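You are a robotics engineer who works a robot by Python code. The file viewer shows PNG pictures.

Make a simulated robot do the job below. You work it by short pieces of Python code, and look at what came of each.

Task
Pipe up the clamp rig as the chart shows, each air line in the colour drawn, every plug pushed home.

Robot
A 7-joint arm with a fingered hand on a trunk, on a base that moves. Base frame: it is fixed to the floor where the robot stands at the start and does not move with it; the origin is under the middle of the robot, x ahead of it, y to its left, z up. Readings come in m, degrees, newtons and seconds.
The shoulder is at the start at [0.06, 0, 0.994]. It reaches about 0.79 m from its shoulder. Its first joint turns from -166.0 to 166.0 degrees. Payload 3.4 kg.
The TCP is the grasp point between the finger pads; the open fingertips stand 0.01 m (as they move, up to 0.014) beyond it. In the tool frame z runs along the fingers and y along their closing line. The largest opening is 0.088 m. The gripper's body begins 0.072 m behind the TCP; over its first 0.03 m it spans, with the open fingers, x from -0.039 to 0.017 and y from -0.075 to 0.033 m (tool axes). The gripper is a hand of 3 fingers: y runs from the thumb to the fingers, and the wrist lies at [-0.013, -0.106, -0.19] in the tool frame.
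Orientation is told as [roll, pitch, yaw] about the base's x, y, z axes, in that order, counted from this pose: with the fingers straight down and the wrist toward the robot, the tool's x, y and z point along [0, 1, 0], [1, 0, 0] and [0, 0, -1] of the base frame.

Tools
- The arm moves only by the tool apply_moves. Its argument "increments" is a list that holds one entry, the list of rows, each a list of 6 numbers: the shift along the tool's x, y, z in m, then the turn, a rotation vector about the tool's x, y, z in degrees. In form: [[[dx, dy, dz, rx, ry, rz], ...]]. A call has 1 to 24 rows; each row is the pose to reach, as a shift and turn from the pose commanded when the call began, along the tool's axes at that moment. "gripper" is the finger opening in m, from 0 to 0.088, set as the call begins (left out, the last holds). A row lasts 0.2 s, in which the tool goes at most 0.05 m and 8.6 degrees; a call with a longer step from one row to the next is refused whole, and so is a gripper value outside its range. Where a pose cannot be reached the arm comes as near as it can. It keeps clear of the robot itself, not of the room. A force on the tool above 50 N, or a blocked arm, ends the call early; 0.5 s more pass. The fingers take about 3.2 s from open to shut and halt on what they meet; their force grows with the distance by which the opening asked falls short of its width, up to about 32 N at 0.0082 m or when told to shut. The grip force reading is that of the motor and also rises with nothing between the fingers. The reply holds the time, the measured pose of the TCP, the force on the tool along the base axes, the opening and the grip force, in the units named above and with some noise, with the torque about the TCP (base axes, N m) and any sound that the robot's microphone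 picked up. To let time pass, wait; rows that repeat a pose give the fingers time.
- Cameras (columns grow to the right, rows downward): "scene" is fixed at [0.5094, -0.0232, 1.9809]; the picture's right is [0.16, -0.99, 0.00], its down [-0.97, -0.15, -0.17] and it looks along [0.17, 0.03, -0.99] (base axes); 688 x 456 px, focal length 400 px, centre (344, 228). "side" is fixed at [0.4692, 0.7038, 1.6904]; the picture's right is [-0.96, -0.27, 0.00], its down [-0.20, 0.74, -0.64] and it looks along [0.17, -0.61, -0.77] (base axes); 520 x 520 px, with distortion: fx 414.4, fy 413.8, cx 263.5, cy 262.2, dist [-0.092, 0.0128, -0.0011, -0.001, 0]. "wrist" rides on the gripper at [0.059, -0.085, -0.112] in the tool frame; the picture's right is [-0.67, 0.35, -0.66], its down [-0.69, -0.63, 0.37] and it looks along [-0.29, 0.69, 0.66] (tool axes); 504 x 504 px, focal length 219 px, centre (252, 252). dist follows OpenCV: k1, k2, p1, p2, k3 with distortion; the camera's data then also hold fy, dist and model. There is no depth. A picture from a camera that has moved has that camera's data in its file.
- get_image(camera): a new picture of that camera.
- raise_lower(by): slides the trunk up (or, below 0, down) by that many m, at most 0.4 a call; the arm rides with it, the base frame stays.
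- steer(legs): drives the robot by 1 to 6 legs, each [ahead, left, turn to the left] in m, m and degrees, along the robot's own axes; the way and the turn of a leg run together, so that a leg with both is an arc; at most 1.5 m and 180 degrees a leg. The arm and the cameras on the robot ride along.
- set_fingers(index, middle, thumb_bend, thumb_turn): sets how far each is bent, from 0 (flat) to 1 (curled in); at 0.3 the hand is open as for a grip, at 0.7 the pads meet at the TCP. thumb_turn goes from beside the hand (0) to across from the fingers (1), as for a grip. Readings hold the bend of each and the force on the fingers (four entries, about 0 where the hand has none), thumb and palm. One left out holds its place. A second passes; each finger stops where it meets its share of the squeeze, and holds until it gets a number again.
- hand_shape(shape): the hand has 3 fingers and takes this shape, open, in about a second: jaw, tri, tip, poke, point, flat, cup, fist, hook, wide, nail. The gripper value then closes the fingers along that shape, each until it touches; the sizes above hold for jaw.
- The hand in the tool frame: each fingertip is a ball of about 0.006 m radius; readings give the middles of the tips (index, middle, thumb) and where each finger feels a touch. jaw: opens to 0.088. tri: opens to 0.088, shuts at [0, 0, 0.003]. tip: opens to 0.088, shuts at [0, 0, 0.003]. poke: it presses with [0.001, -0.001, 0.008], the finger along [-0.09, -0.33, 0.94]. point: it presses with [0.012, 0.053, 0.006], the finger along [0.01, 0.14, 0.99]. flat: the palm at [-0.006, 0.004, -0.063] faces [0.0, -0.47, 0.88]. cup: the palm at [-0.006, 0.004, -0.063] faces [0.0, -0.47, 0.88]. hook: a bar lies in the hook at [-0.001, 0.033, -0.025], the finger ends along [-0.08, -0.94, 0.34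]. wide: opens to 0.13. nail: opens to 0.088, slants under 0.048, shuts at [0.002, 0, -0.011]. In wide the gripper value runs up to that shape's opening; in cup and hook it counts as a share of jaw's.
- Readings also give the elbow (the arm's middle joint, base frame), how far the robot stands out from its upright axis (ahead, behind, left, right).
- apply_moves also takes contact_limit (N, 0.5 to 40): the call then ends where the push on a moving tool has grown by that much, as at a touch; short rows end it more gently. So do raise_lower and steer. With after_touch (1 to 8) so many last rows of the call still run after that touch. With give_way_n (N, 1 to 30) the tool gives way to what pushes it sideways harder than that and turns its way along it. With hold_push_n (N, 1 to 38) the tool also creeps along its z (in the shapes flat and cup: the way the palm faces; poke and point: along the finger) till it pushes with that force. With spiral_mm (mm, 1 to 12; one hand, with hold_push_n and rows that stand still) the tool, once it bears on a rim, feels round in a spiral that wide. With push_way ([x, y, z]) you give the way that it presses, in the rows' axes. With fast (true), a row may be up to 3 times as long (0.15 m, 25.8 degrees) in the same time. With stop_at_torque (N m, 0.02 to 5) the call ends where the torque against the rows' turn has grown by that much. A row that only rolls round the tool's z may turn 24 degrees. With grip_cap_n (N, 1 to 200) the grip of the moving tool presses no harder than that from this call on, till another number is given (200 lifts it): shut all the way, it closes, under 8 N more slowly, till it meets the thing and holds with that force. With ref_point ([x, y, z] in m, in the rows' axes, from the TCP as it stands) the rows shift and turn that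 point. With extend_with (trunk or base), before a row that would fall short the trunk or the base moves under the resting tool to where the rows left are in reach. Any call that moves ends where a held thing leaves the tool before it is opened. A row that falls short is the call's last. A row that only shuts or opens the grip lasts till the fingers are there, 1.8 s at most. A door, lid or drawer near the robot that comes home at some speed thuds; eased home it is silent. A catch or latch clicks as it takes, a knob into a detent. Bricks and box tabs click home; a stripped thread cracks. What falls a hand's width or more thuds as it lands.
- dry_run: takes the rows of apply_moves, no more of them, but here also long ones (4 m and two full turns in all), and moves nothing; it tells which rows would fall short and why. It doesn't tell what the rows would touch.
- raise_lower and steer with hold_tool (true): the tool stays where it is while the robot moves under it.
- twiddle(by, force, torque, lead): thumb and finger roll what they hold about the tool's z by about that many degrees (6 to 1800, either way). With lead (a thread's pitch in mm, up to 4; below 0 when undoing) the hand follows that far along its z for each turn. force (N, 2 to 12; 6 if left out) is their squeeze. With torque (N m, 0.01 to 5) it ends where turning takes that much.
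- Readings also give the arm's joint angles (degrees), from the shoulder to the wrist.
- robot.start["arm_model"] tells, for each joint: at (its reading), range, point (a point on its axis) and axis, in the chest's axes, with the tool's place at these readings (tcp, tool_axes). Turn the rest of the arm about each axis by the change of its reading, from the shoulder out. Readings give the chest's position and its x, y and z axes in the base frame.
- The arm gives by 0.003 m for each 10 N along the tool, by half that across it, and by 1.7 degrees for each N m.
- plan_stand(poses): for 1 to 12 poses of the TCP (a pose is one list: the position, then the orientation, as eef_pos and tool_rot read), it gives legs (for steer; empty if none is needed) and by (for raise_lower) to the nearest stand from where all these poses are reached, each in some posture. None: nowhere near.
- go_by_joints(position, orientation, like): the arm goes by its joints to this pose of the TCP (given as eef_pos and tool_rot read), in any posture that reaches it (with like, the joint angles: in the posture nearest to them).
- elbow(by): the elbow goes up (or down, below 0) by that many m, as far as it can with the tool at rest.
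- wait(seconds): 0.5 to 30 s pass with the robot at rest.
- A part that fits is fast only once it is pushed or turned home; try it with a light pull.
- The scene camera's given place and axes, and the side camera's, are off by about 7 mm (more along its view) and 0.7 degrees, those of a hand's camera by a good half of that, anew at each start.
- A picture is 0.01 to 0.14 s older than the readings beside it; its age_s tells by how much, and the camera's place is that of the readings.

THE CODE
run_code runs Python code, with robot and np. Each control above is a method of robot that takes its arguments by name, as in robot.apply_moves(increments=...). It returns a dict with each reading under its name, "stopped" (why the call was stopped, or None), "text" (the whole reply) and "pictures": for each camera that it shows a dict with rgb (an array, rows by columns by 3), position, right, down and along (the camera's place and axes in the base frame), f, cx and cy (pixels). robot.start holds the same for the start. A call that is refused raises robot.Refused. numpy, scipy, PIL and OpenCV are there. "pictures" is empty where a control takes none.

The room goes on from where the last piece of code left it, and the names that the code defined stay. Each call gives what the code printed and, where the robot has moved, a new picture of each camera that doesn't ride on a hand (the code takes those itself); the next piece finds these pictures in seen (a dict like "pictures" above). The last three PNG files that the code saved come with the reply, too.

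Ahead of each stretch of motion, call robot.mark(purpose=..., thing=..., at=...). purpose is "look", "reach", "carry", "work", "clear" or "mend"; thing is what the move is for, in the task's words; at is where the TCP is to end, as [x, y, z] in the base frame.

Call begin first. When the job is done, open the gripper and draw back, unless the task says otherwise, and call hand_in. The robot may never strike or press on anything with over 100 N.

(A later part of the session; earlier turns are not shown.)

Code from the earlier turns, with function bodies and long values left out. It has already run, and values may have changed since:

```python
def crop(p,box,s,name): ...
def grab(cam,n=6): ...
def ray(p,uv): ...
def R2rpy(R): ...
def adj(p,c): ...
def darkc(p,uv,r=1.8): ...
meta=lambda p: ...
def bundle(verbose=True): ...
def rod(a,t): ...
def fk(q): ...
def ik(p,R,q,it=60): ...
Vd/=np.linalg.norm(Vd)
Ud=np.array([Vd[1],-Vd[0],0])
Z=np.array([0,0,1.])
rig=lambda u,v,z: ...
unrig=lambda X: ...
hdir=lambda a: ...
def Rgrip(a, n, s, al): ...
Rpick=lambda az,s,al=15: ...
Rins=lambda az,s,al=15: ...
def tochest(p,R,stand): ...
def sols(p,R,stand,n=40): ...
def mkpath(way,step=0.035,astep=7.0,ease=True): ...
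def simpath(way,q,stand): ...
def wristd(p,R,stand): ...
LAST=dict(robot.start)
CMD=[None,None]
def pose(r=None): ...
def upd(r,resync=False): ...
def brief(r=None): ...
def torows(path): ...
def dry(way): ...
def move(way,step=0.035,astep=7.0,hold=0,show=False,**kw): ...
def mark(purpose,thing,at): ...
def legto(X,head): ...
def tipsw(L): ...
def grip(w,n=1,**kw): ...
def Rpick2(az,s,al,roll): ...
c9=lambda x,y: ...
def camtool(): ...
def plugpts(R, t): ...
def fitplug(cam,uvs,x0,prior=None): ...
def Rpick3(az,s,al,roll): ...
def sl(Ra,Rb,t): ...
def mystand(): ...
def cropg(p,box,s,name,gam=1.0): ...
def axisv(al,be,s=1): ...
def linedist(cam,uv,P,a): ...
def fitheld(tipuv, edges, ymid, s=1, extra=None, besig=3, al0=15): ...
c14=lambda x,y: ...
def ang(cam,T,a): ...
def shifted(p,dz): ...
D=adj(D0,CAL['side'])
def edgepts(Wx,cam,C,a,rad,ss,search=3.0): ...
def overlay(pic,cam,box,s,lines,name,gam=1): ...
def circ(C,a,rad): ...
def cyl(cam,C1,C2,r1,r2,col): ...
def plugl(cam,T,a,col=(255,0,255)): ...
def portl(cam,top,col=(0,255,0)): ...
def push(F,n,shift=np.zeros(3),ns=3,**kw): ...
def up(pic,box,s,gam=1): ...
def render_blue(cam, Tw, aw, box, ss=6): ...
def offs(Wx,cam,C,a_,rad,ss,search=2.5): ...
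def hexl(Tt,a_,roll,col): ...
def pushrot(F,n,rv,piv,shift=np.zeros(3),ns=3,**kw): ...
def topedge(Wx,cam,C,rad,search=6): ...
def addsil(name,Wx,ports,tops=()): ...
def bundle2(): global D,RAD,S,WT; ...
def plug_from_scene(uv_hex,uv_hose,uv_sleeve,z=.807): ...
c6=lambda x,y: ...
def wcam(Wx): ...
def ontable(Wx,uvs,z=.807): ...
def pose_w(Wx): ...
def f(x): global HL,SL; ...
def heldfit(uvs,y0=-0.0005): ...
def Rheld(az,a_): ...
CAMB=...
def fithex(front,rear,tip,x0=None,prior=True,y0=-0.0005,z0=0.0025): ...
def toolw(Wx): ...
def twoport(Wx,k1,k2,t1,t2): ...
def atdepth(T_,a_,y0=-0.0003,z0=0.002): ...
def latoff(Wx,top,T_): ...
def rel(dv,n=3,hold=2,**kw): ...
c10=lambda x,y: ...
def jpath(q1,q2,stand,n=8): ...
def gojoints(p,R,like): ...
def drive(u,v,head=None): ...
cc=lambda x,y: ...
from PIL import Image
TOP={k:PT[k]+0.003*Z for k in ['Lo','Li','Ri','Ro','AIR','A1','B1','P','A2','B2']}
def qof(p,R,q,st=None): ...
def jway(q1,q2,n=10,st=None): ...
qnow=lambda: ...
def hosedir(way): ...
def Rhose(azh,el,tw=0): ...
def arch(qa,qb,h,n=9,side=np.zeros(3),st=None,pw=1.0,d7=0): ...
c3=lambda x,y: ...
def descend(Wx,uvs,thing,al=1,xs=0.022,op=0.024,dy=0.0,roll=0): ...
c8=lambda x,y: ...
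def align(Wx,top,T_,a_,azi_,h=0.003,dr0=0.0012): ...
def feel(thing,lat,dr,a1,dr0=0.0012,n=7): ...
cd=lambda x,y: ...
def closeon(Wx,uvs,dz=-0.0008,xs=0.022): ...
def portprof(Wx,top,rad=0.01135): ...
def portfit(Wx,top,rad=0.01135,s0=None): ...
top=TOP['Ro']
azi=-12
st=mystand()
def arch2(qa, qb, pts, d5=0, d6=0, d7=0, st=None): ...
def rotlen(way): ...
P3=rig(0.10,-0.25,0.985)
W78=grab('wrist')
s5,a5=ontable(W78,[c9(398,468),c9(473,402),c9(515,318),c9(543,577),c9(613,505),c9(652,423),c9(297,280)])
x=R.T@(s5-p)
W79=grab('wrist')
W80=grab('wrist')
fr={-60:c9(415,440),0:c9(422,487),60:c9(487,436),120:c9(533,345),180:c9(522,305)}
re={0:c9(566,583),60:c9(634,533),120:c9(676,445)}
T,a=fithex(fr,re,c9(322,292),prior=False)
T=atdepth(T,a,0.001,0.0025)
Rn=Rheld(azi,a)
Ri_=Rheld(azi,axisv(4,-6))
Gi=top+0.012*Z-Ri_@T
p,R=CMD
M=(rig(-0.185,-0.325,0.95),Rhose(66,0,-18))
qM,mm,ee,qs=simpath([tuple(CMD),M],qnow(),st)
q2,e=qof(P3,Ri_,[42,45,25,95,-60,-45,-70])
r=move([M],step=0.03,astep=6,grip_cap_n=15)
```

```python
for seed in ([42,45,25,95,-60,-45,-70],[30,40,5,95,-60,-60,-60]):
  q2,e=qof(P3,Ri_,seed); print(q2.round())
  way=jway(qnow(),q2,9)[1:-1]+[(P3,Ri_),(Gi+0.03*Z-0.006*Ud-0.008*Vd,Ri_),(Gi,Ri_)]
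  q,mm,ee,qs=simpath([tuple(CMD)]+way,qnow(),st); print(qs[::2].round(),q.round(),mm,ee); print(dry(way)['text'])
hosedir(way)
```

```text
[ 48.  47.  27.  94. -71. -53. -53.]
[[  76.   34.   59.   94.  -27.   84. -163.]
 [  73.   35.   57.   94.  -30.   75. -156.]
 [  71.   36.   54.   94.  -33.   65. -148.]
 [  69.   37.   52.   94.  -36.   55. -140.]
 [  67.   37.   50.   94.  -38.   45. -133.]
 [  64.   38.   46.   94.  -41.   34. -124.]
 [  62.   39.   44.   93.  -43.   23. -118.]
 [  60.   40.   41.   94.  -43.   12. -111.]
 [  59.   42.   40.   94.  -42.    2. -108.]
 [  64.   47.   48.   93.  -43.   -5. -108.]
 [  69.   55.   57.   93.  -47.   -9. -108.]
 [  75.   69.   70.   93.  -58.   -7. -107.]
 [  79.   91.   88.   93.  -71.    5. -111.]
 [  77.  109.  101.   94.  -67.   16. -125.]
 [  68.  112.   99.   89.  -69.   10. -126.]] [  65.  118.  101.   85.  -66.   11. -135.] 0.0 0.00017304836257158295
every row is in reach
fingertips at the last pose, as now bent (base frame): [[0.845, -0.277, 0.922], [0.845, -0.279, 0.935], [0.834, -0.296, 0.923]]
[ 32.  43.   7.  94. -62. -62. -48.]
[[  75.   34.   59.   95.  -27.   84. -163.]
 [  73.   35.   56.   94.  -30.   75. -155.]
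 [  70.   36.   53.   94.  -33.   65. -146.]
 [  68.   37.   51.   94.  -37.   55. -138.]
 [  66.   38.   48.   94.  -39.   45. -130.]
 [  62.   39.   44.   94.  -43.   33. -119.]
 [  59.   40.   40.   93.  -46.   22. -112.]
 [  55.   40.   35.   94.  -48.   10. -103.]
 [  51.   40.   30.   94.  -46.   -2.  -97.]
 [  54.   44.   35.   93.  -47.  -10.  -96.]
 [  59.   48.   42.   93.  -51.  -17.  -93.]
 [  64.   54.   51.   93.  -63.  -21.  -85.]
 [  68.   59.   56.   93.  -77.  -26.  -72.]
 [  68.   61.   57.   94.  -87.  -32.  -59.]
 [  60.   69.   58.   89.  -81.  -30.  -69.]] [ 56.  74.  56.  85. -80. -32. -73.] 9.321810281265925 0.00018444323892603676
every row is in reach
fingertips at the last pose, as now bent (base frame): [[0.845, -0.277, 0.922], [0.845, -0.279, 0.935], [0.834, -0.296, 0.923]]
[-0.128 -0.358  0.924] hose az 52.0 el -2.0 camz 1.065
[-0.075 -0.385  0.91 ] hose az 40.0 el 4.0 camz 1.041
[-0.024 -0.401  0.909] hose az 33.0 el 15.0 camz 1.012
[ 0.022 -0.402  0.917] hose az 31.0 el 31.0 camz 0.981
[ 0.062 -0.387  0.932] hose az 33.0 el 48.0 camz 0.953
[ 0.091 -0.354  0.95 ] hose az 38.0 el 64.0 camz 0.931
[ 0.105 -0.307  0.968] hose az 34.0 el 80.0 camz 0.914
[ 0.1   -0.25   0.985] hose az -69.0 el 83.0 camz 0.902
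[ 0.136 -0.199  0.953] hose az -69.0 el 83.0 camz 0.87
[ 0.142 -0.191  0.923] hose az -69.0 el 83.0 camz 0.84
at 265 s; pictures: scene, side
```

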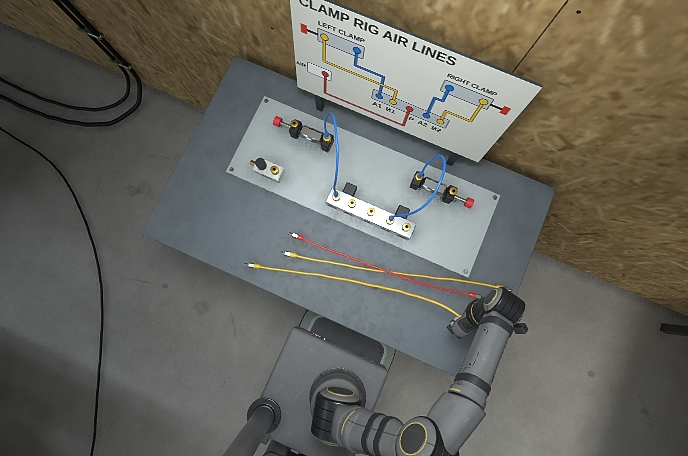

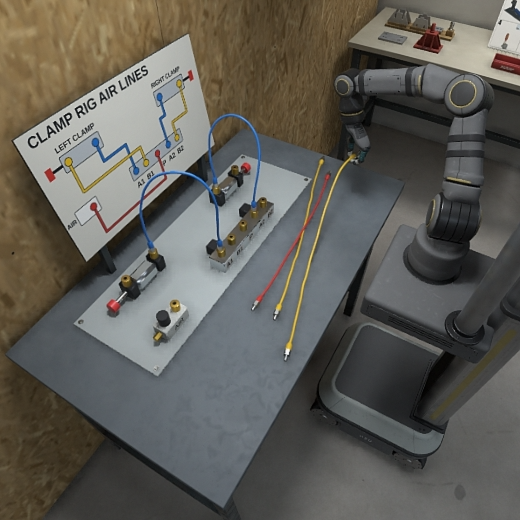

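```python
q2,e=qof(P3,Ri_,[20,40,-8,95,-55,-65,-50]); print(q2.round())
jw=jway(qnow(),q2,9)[1:-1]
jw=[(p_+(0.035*Z+0.03*Vd)*np.sin(np.pi*(i+1)/8),R_) for i,(p_,R_) in enumerate(jw)]
way=jw+[(P3,Ri_),(Gi+0.03*Z-0.006*Ud-0.008*Vd,Ri_),(Gi,Ri_)]
q,mm,ee,qs=simpath([tuple(CMD)]+way,qnow(),st); print(qs[::2].round(),q.round(),mm,ee); r=dry(way); print(r['text'])
if q[1]<80 and mm>3 and r['text'].startswith('every row'):
    r=move(way[:8],step=0.035,astep=7.5)
    if not r['stopped'] and qnow()[1]<80 and LAST['grip_width']>0.003:
        move(way[8:],step=0.025,hold=1)
    W81=grab('wrist'); cropg(W81,(170,215,300,345),9,'a.png',0.8); print(LAST['fingertips'],LAST.get('touch'))
```

```text
[ 21.  43.  -7.  94. -57. -68. -45.]
[[  75.   34.   59.   95.  -27.   84. -162.]
 [  73.   34.   57.   95.  -29.   76. -154.]
 [  70.   34.   55.   95.  -31.   67. -145.]
 [  67.   34.   52.   95.  -34.   58. -136.]
 [  65.   34.   50.   96.  -37.   48. -127.]
 [  61.   34.   46.   96.  -41.   38. -117.]
 [  58.   34.   42.   96.  -45.   27. -108.]
 [  52.   34.   34.   97.  -49.   15.  -95.]
 [  45.   33.   25.   97.  -51.    2.  -86.]
 [  39.   34.   18.   96.  -47.  -11.  -83.]
 [  41.   37.   20.   96.  -45.  -21.  -82.]
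 [  45.   40.   26.   95.  -53.  -29.  -75.]
 [  48.   43.   29.   95.  -59.  -37.  -69.]
 [  51.   46.   31.   94.  -69.  -45.  -58.]
 [  50.   49.   33.   93.  -71.  -49.  -56.]
 [  42.   61.   33.   85.  -66.  -47.  -66.]] [ 42.  61.  33.  85. -66. -47. -66.] 9.611907574082295 0.00018395640989496632
every row is in reach
fingertips at the last pose, as now bent (base frame): [[0.845, -0.277, 0.922], [0.845, -0.279, 0.935], [0.834, -0.296, 0.923]]
t 270.2 stop None rig [ 0.101  -0.2489  0.9857] rot [-86.0, -5.9, 63.0] F [0.0, -0.1, 0.6] w 0.0084 gf 15.1 ff [9.5, 3.6, 0.0, 0.1, 13.1, 0.0] q [50.1, 47.4, 30.6, 93.4, -72.4, -51.1, -53.1]
   off cmd [0.0013 0.0008 0.0007] [-0.0891  0.0455  0.094 ]
t 272.0 stop None rig [ 0.142  -0.1893  0.925 ] rot [-86.1, -5.9, 63.0] F [0.6, 0.1, -0.4] w 0.0084 gf 15.1 ff [9.6, 3.5, 0.0, 0.1, 13.0, 0.1] q [39.9, 60.0, 30.6, 85.1, -64.5, -48.0, -64.5]
   off cmd [0.0005 0.0012 0.0015] [-0.1343 -0.0431  0.0836]
[[0.0036, 0.011, 0.0032], [-0.0092, 0.0107, 0.0029], [-0.0001, -0.0096, 0.0023]] [[0.0036, 0.0077, 0.003], [-0.0075, 0.0069, 0.0035], [0.0, -0.0061, 0.0026]]
at 272 s; pictures: scene, side, a.png
```

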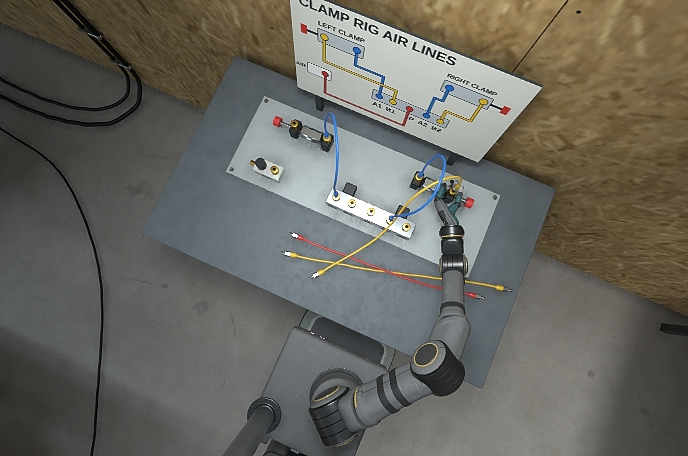

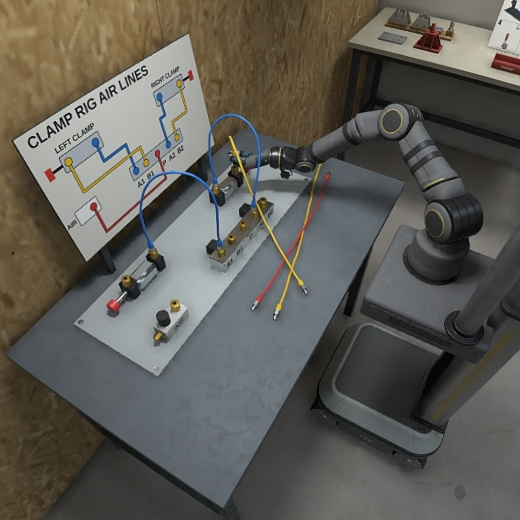

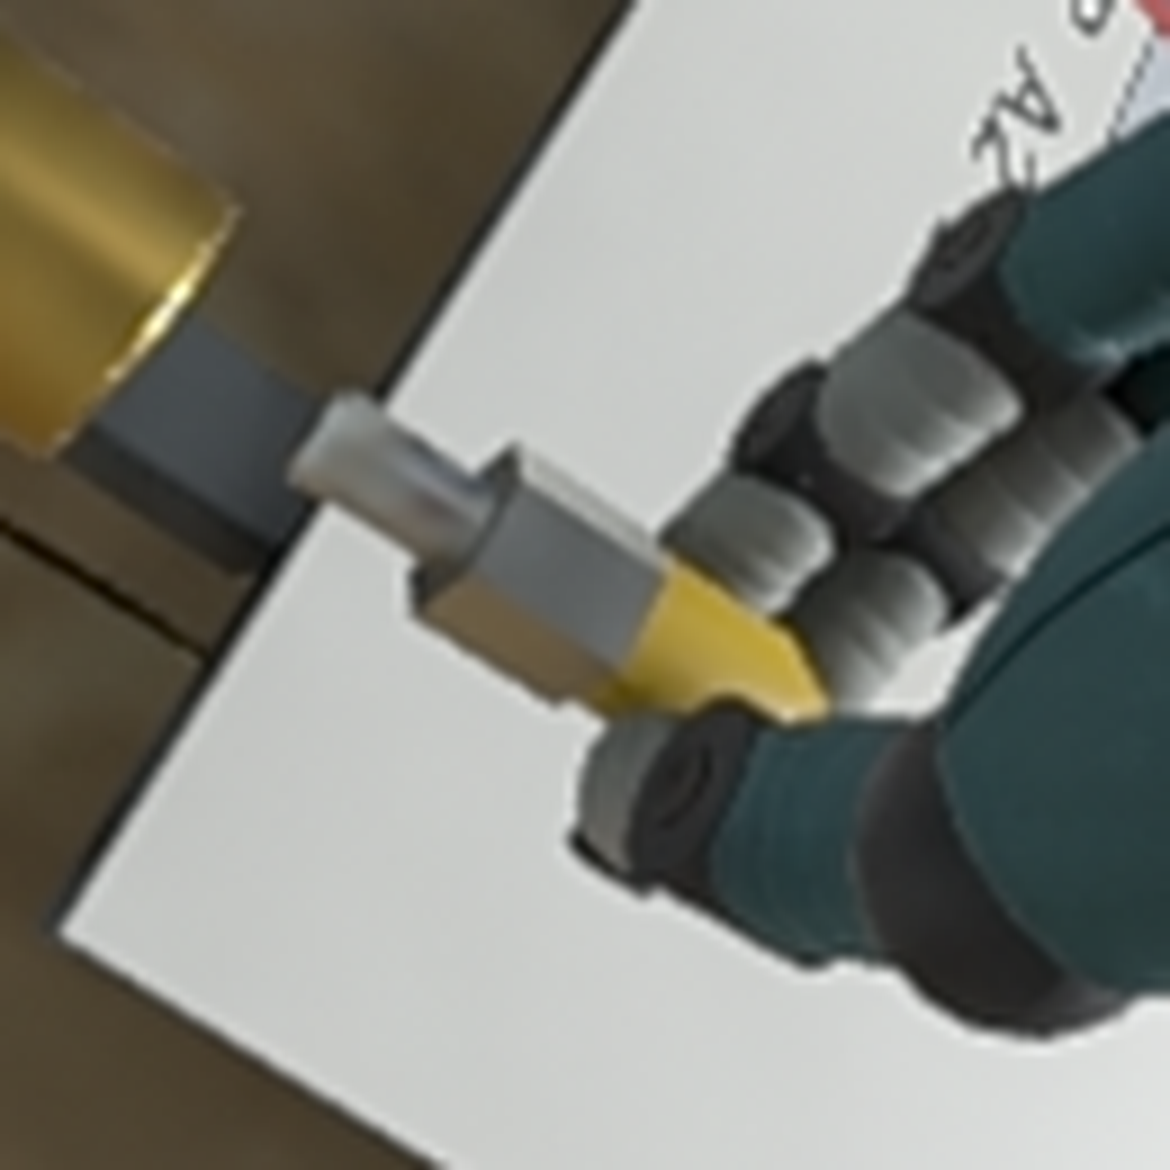

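```python
fr={-60:c8(411,572),0:c8(417,614),60:c8(477,567),120:c8(522,479),180:c8(513,442)}; re={0:c8(555,708),60:c8(622,668),120:c8(668,577)}
T,a=fithex(fr,re,c8(313,430),prior=False); T=atdepth(T,a,0.0008,0.0028); print(T)
lat,dr,a1=latoff(W81,top,T); t2=twoport(W81,'Ro','Ri',TOP['Ro'],TOP['Ri']); print(unrig(top))
al_=np.degrees(np.arctan2(a[2],a[0])); be_=np.degrees(np.arcsin(a[1]))
Gi,Ri_=align(W81,top,T,axisv(al_+1.2,be_+1),azi,dr0=0.0007)
print(unrig(Gi-0.02*Z+CAMB@Ri_.T).min(0),unrig(Gi-0.02*Z+CAMB@Ri_.T).max(0))
if abs(lat)<0.005 and abs(dr)<0.005:
    move([(Gi,Ri_)],step=0.005,astep=2.5,hold=1)
    W82=grab('wrist'); cropg(W82,(170,215,300,345),9,'a.png',0.8); lat,dr,a1=latoff(W82,top,T); t2=twoport(W82,'Ro','Ri',TOP['Ro'],TOP['Ri'])
```

```text
tip [ 0.035  -0.0002  0.0081] at x=0 [0.     0.0052 0.0059] al 3.7 be -8.6 rms 0.94
[ 0.0358 -0.0031  0.004 ]
tip [ 0.1432 -0.1883  0.8899] left of port by 5.65 mm range tip 0.1449 port(by width) 0.1406 [5.36 0.79]
Ro by pair [ 0.1386 -0.196 ] by width [ 0.1412 -0.195   0.8755] Ri [ 0.1427 -0.0855  0.8755] dia 0.022256694902226364 0.022066021451983216 [5.36 0.79 2.31 2.38]
[ 0.1427 -0.1902  0.8755]
[-0.0219 -0.2735  0.8109] [ 0.0164 -0.2352  0.8484]
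at 272 s; pictures: none, as the robot has not moved
```

```python
def seedport(Wx,top,uvA,uvB,rad=0.01135):
    cam=wcam(Wx); A=[np.arctan2(v@Vd,v@Ud) for v in (ray(cam,uvA)[1],ray(cam,uvB)[1])]; r_=np.linalg.norm((top-cam['position'])[:2])
    print('range by corners',rad/np.sin(abs(A[0]-A[1])/2),'nominal',r_)
    C=cam['position']+r_*hdir(np.degrees(np.mean(A))); C[2]=top[2]; return C
PW=[0.009]
def portfit(Wx,top,rad=0.01135,s0=None):
    A,prof,az0,h0,c=portprof(Wx,top,rad); g=np.linalg.norm(np.gradient(prof,axis=0),axis=1)
    Hh=(A[None,:]-A[:,None])/2; Cc=(A[None,:]+A[:,None])/2
    sc=np.sqrt(g[:,None]*g[None,:])*(abs(Hh/h0-1)<0.05)*np.exp(-0.5*((Cc-az0)/PW[0]/1.5)**2); i,j=np.unravel_index(sc.argmax(),sc.shape)
    az_,h=Cc[i,j],Hh[i,j]; C=c+rad/np.sin(h)*hdir(np.degrees(az_)); C[2]=top[2]
    return np.degrees(az_),h,unrig(c),C,(g[i],g[j])
top=seedport(W81,TOP['Ro'],c8(240,207),c8(50,457))
lat,dr,a1=latoff(W81,top,T); t2=twoport(W81,'Ro','Ri',top,TOP['Ri']+top-TOP['Ro']); print(unrig(top))
Dx=grab('side'); p,R=toolw(W81)
overlay(Dx,D,(205,130,265,190),16,plugl(D,p+R@T,R@a)+portl(D,TOP['Ro']),'a.png')
```

```text
range by corners 0.1509506851832375 nominal 0.14372624545846738
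tip [ 0.1432 -0.1883  0.8899] left of port by 1.47 mm range tip 0.1450 port(by width) 0.1430 [1.81 0.98]
Ro by pair [ 0.144  -0.1896] by width [ 0.142  -0.1904  0.8755] Ri [ 0.143  -0.085   0.8755] dia 0.023049465626506116 0.022913552074057923 [1.81 0.98 2.31 2.38]
[ 0.1426 -0.19    0.8755]
at 272 s; pictures: a.png
```

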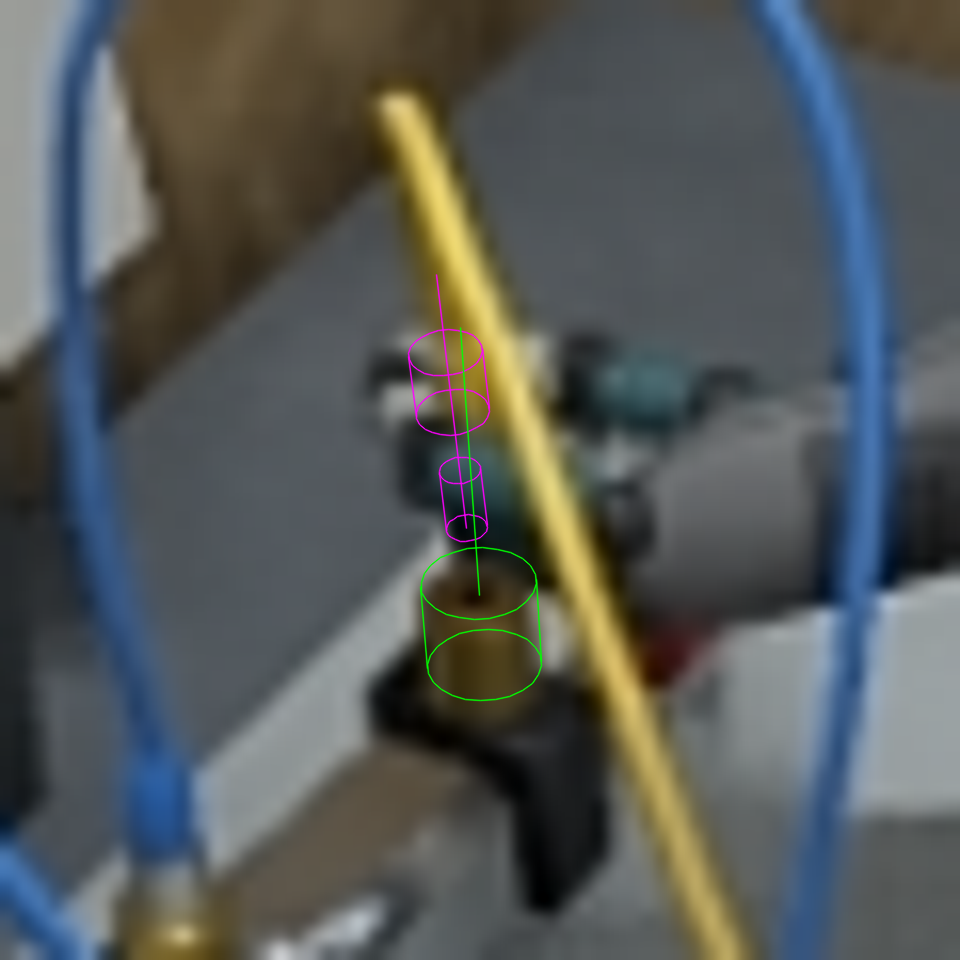

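```python
Gi,Ri_=align(W81,top,T,axisv(al_+1.2,be_+1),azi,dr0=0.0018)
move([(Gi,Ri_)],step=0.005,astep=2.5,hold=1)
W82=grab('wrist'); cropg(W82,(170,215,300,345),9,'a.png',0.8); lat,dr,a1=latoff(W82,top,T); t2=twoport(W82,'Ro','Ri',TOP['Ro'],TOP['Ri'])
Image.fromarray(W82['rgb']).resize((1008,1008)).save('b.png')
Sx=grab('scene'); Dx=grab('side'); crop(Sx,(360,150,480,250),6,'c.png'); crop(Dx,(215,130,295,230),6,'d.png')
im=Image.new('RGB',(1200,600)); im.paste(Image.open('c.png'),(0,0)); im.paste(Image.open('d.png'),(720,0))
Image.open('a.png').save('a1.png'); Image.open('b.png').save('b1.png'); im.save('c1.png')
```

```text
t 273.4 stop None rig [ 0.1425 -0.1909  0.9124] rot [-84.8, -7.7, 62.4] F [0.1, 0.4, -1.3] w 0.0084 gf 14.6 ff [9.6, 3.5, 0.0, 0.0, 13.1, 0.0] q [39.6, 62.0, 30.4, 83.8, -64.5, -48.3, -63.1]
   off cmd [ 0.0002  0.0003 -0.0022] [ 0.2025  0.2622 -0.2316]
tip [ 0.1438 -0.1888  0.8775] left of port by 0.57 mm range tip 0.1450 port(by width) 0.1421 [1.49 1.15]
Ro by pair [ 0.1435 -0.1895] by width [ 0.1413 -0.1904  0.8755] Ri [ 0.1436 -0.0837  0.8755] dia 0.02307787025344046 0.022732201612085855 [1.49 1.15 1.   3.15]
at 273 s; pictures: scene, side, a1.png, b1.png, c1.png
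```

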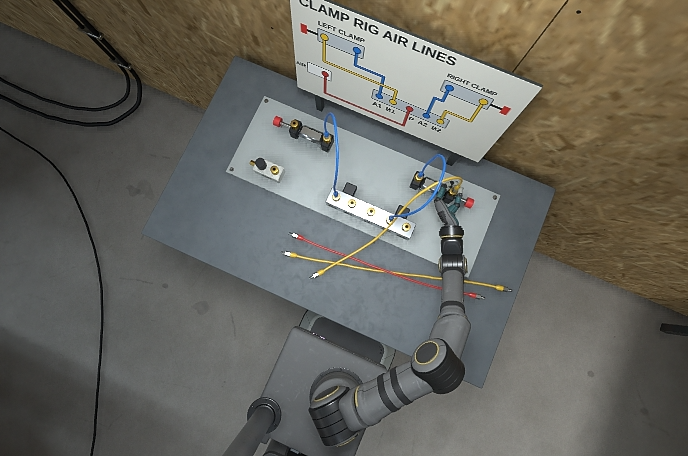

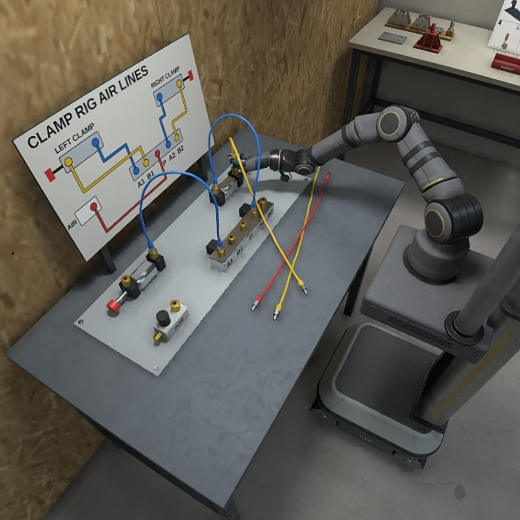

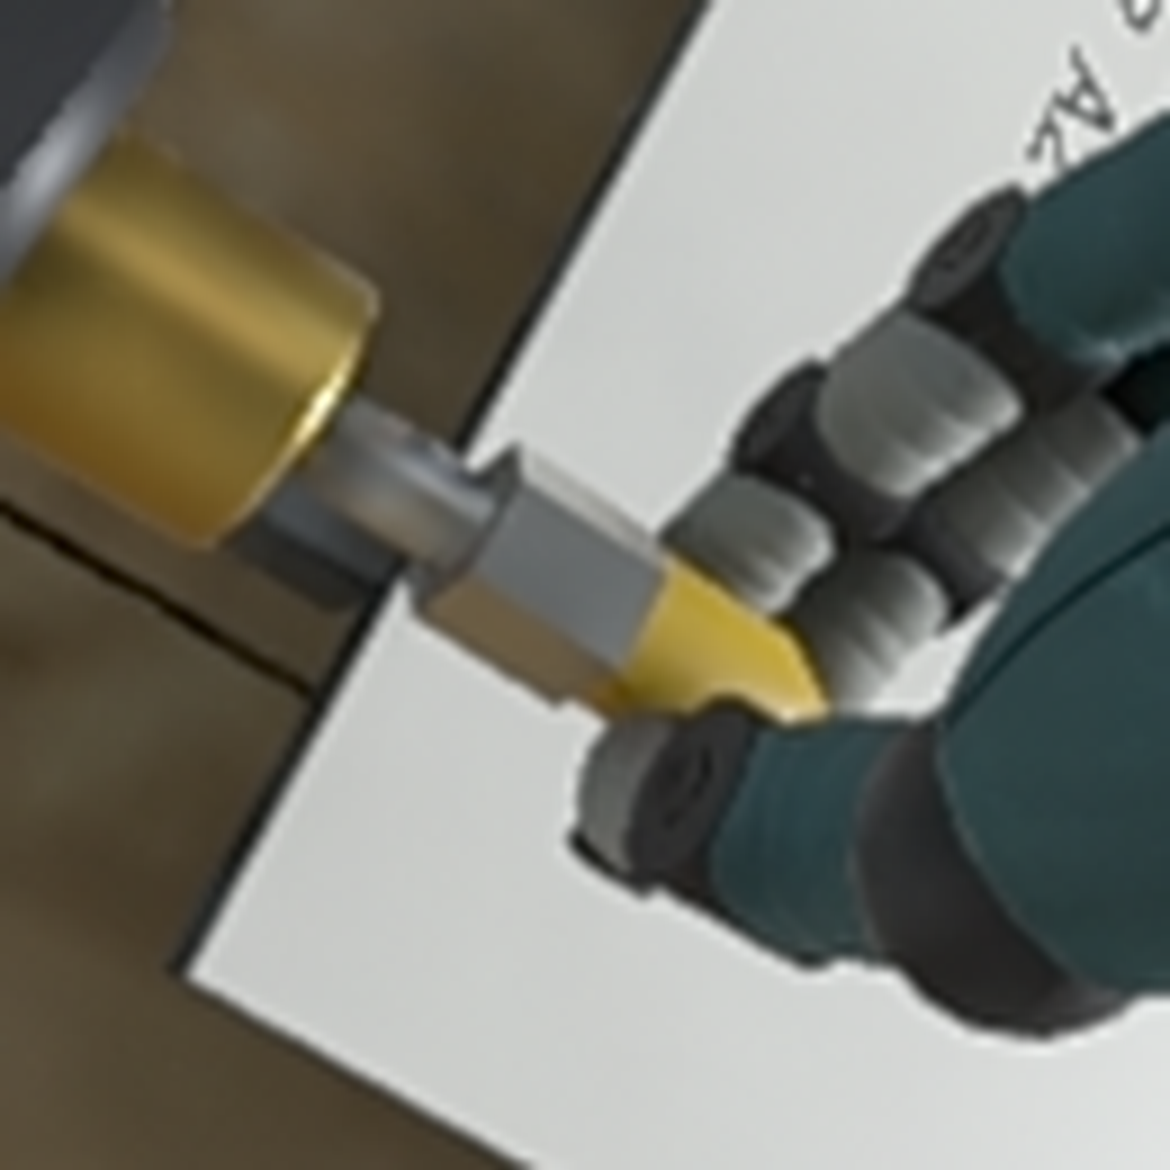

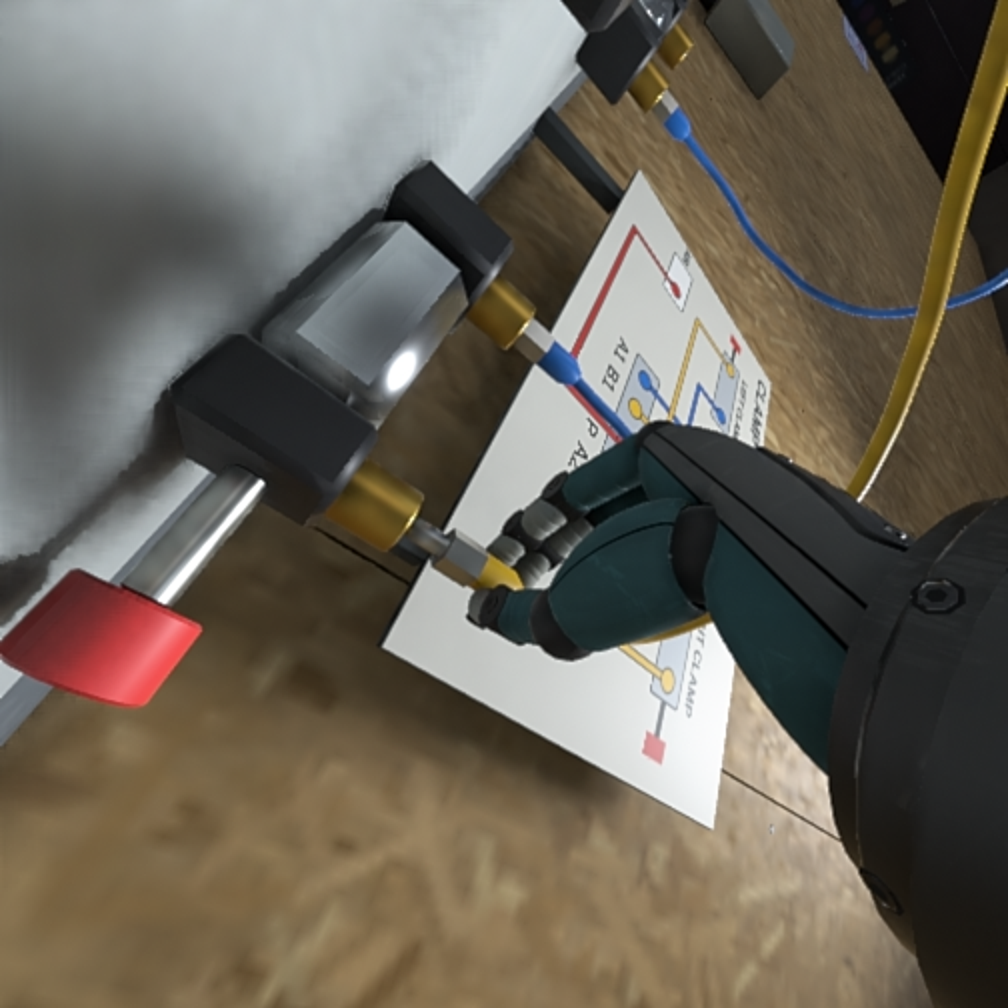

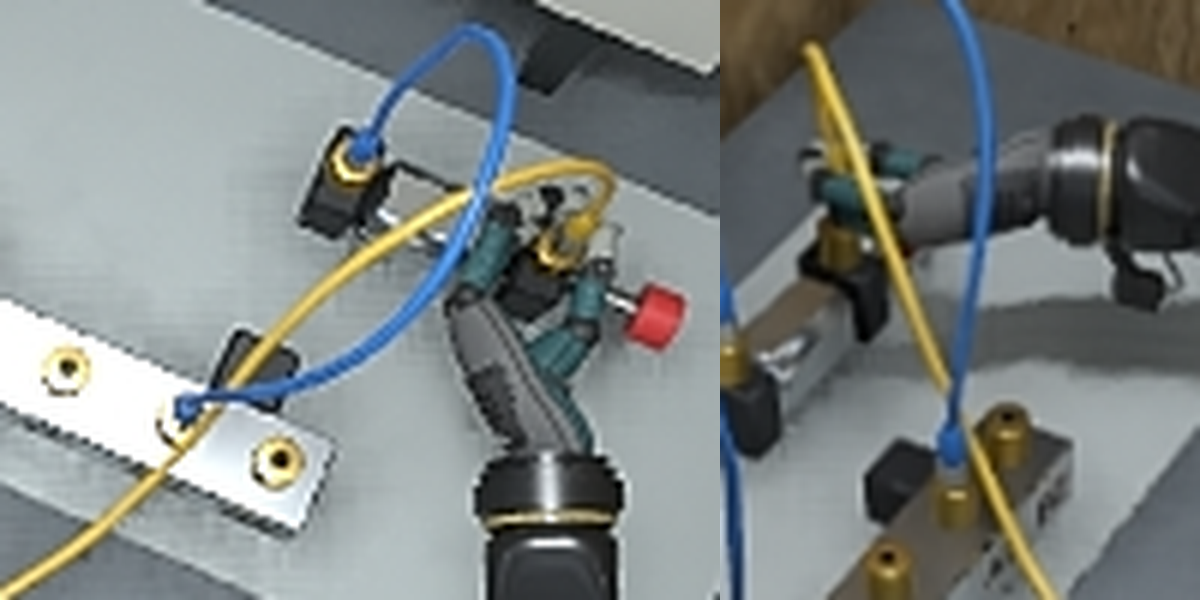

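```python
dz=feel('yellow air line, plug into the right clamp',lat,dr,a1,dr0=0.0022)
W83=grab('wrist'); p,R=toolw(W83); zt=((p+R@T)[2]+(pose()[0]+R@T)[2])/2; print('tip z',zt)
if zt<top[2]-0.0025: 
    p,R=CMD; pushrot(20,12,np.radians(1.0)*hdir(a1+90),p+R@(T*0.5),grip_cap_n=24)
W83=grab('wrist'); cropg(W83,(170,215,300,345),9,'a.png',0.8); latoff(W83,top,T); print(LAST['fingertips'],LAST['torque'])
```

```text
t 275.0 stop None rig [ 0.1426 -0.1922  0.9082] rot [-84.9, -7.8, 62.6] F [1.0, -0.1, 2.6] w 0.0085 gf 14.8 ff [9.8, 4.2, 0.0, 0.1, 12.9, 0.1] q [39.5, 63.0, 30.1, 83.3, -64.6, -48.9, -63.5]
  meanF [0.36, -0.07, 1.45] touch [[0.0037, 0.0068, 0.0033], [-0.0066, 0.0068, 0.0036], [-0.0001, -0.0064, 0.002]] | []
sank 0.0041999999999999815
tip z 0.8714844476153685
t 278.0 stop None rig [ 0.1427 -0.1904  0.8955] rot [-84.9, -7.3, 62.6] F [2.6, 0.7, 17.7] w 0.0062 gf 24.3 ff [14.8, 12.1, 0.0, 0.1, 23.1, 0.0] q [38.6, 65.1, 29.3, 81.7, -64.8, -49.4, -64.0]
  meanF [1.14, 0.96, 14.44] touch [[0.0038, 0.0073, 0.0036], [-0.0092, 0.0095, 0.0034], [-0.0059, -0.0058, 0.002]] | []
tip [ 0.1428 -0.1888  0.8588] left of port by 0.78 mm range tip 0.1450 port(by width) 0.1421 [2.2 4.2]
[[0.0038, 0.0097, 0.0036], [-0.0103, 0.0136, 0.004], [-0.0065, -0.008, 0.0008]] [0.08, -0.11, 0.01]
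at 278 s; pictures: scene, side, a.png
```

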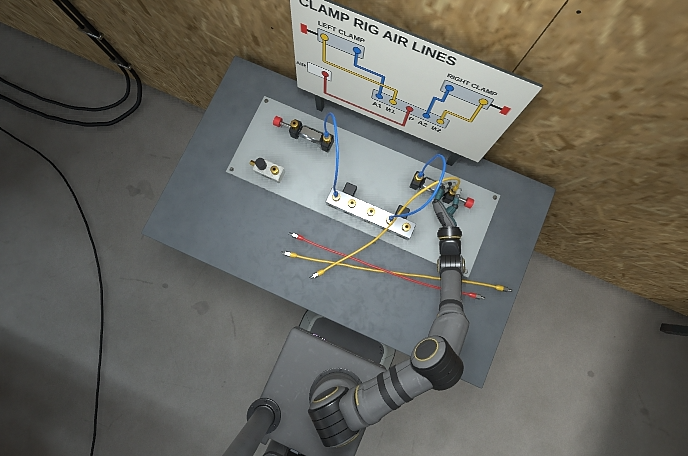

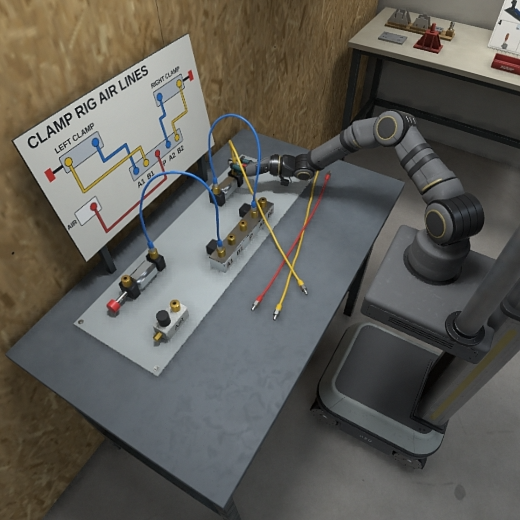

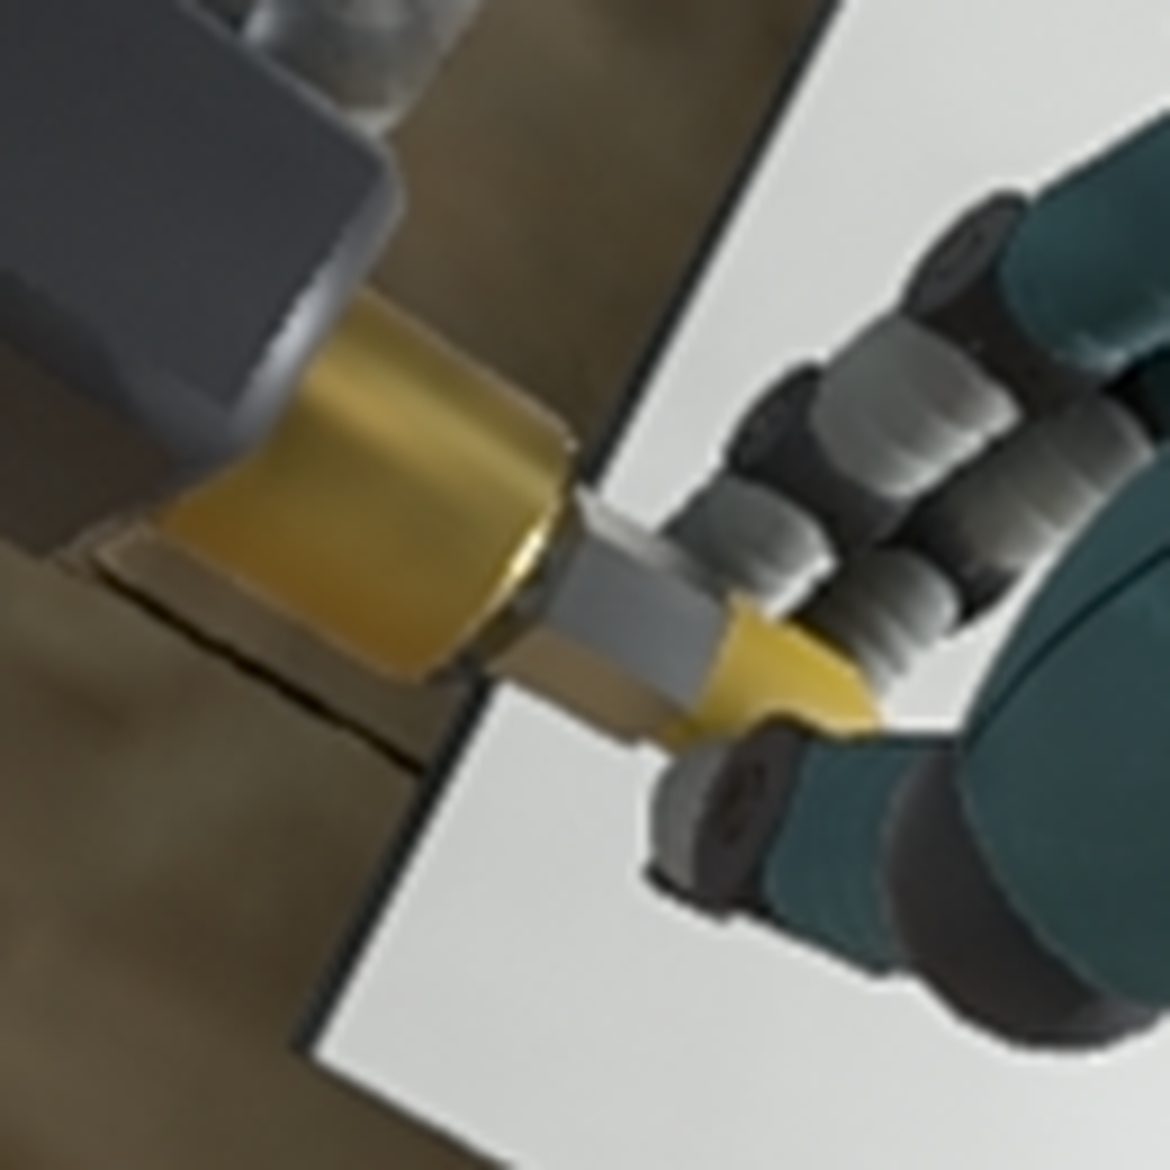

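```python
p,R=pose(); print(unrig(p+CAMB@R.T).min(0))
p,R=CMD; pushrot(27,7,np.radians(1.5)*hdir(azi+90),p,grip_cap_n=28)
W84=grab('wrist'); cropg(W84,(170,215,300,345),9,'a.png',0.8); print(LAST['fingertips'],LAST['torque']); p,R=pose(); print(unrig(p+CAMB@R.T).min(0))
```

```text
[-0.0202 -0.2679  0.8129]
t 279.8 stop None rig [ 0.1433 -0.191   0.882 ] rot [-83.6, -8.0, 62.7] F [-0.1, 1.3, 18.3] w 0.0056 gf 28.4 ff [17.8, 11.4, 0.1, 0.1, 28.8, 0.0] q [38.2, 66.8, 28.7, 80.4, -65.6, -49.4, -62.6]
  meanF [0.75, 0.77, 13.32] touch [[0.004, 0.0065, 0.003], [-0.0122, 0.0098, 0.0036], [-0.01, -0.0044, 0.001]] | ['heard: snap']
[[0.0046, 0.0105, 0.0038], [-0.0115, 0.0129, 0.0032], [-0.0096, -0.0061, -0.0001]] [0.16, -0.14, 0.02]
[-0.0205 -0.2679  0.8013]
at 280 s; pictures: scene, side, a.png
```

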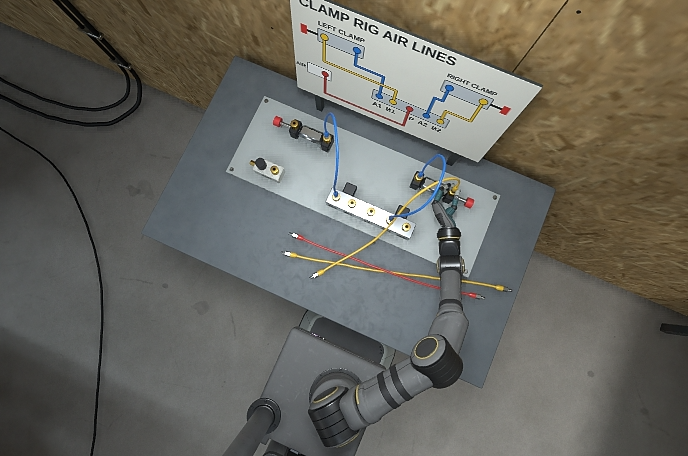

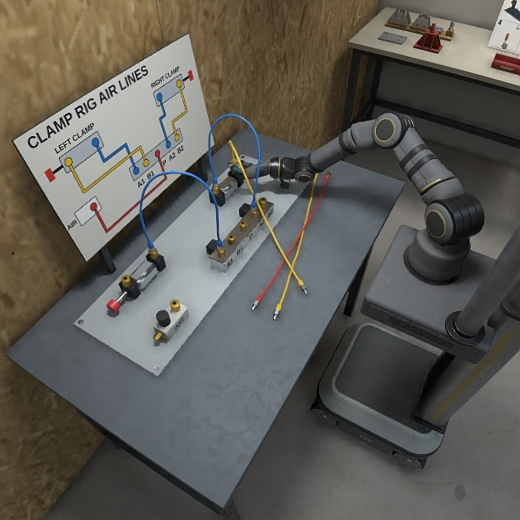

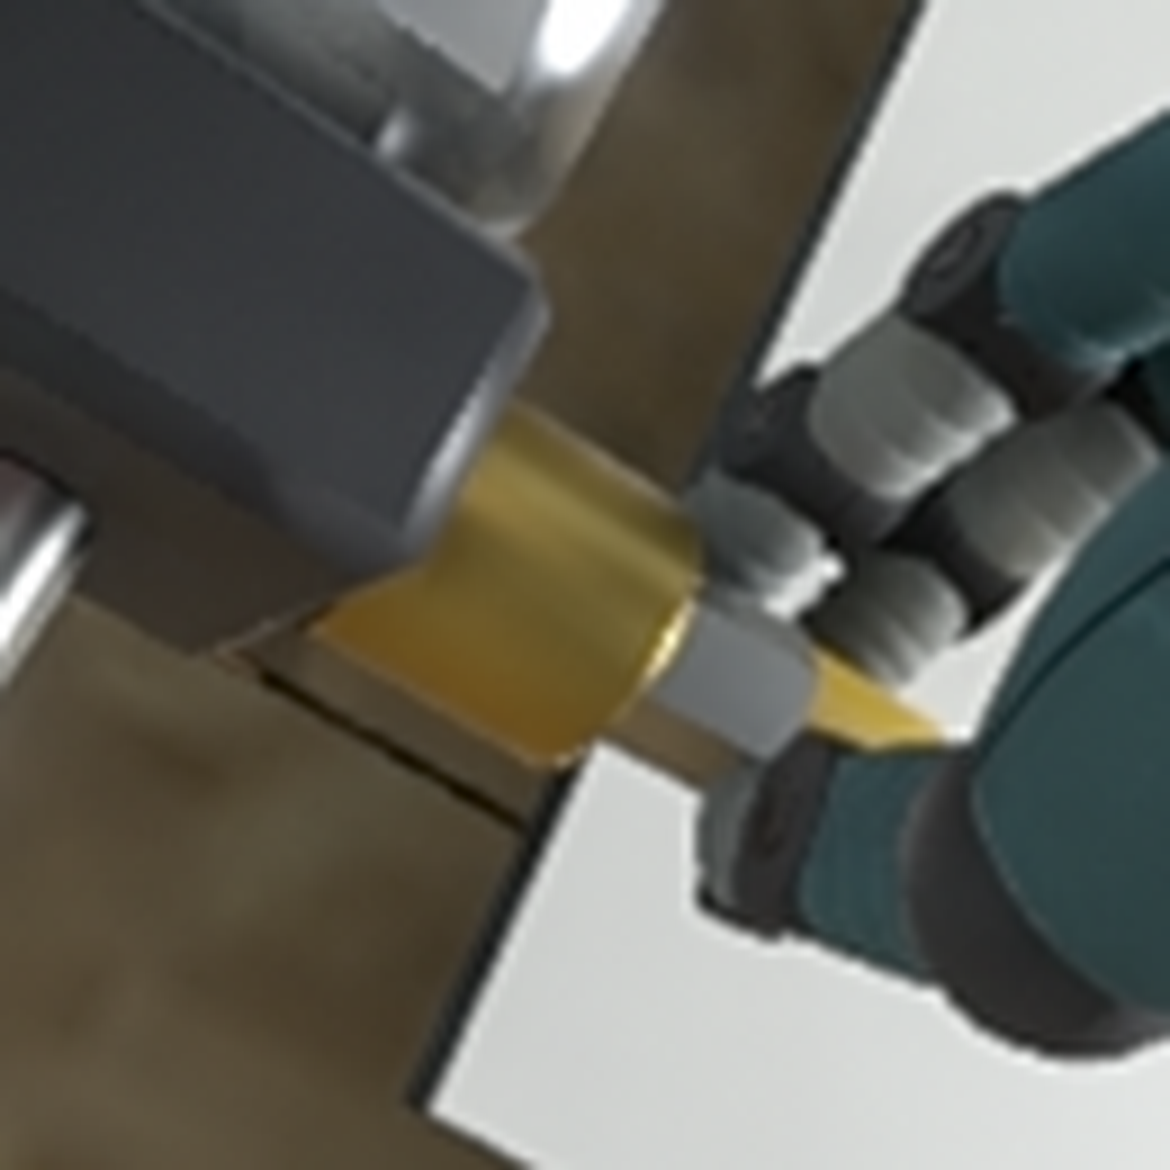

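```python
mark('work','yellow air line, light pull at the right clamp',CMD[0]+0.01*Z)
rel(0.019*Z)
W85=grab('wrist'); cropg(W85,(170,215,300,345),9,'a.png',0.8)
Sx=grab('scene'); crop(Sx,(280,225,360,295),14,'b.png')
```

```text
t 280.9 stop None rig [ 0.143  -0.1919  0.8878] rot [-82.3, -7.4, 62.5] F [-1.6, 1.2, -10.4] w 0.0056 gf 28.1 ff [18.8, 10.9, 0.0, 0.1, 29.8, 0.1] q [38.5, 64.3, 28.7, 82.2, -65.3, -48.1, -61.7]
  meanF [-1.13, 0.78, -9.17] []
at 281 s; pictures: scene, side, a.png, b.png
```

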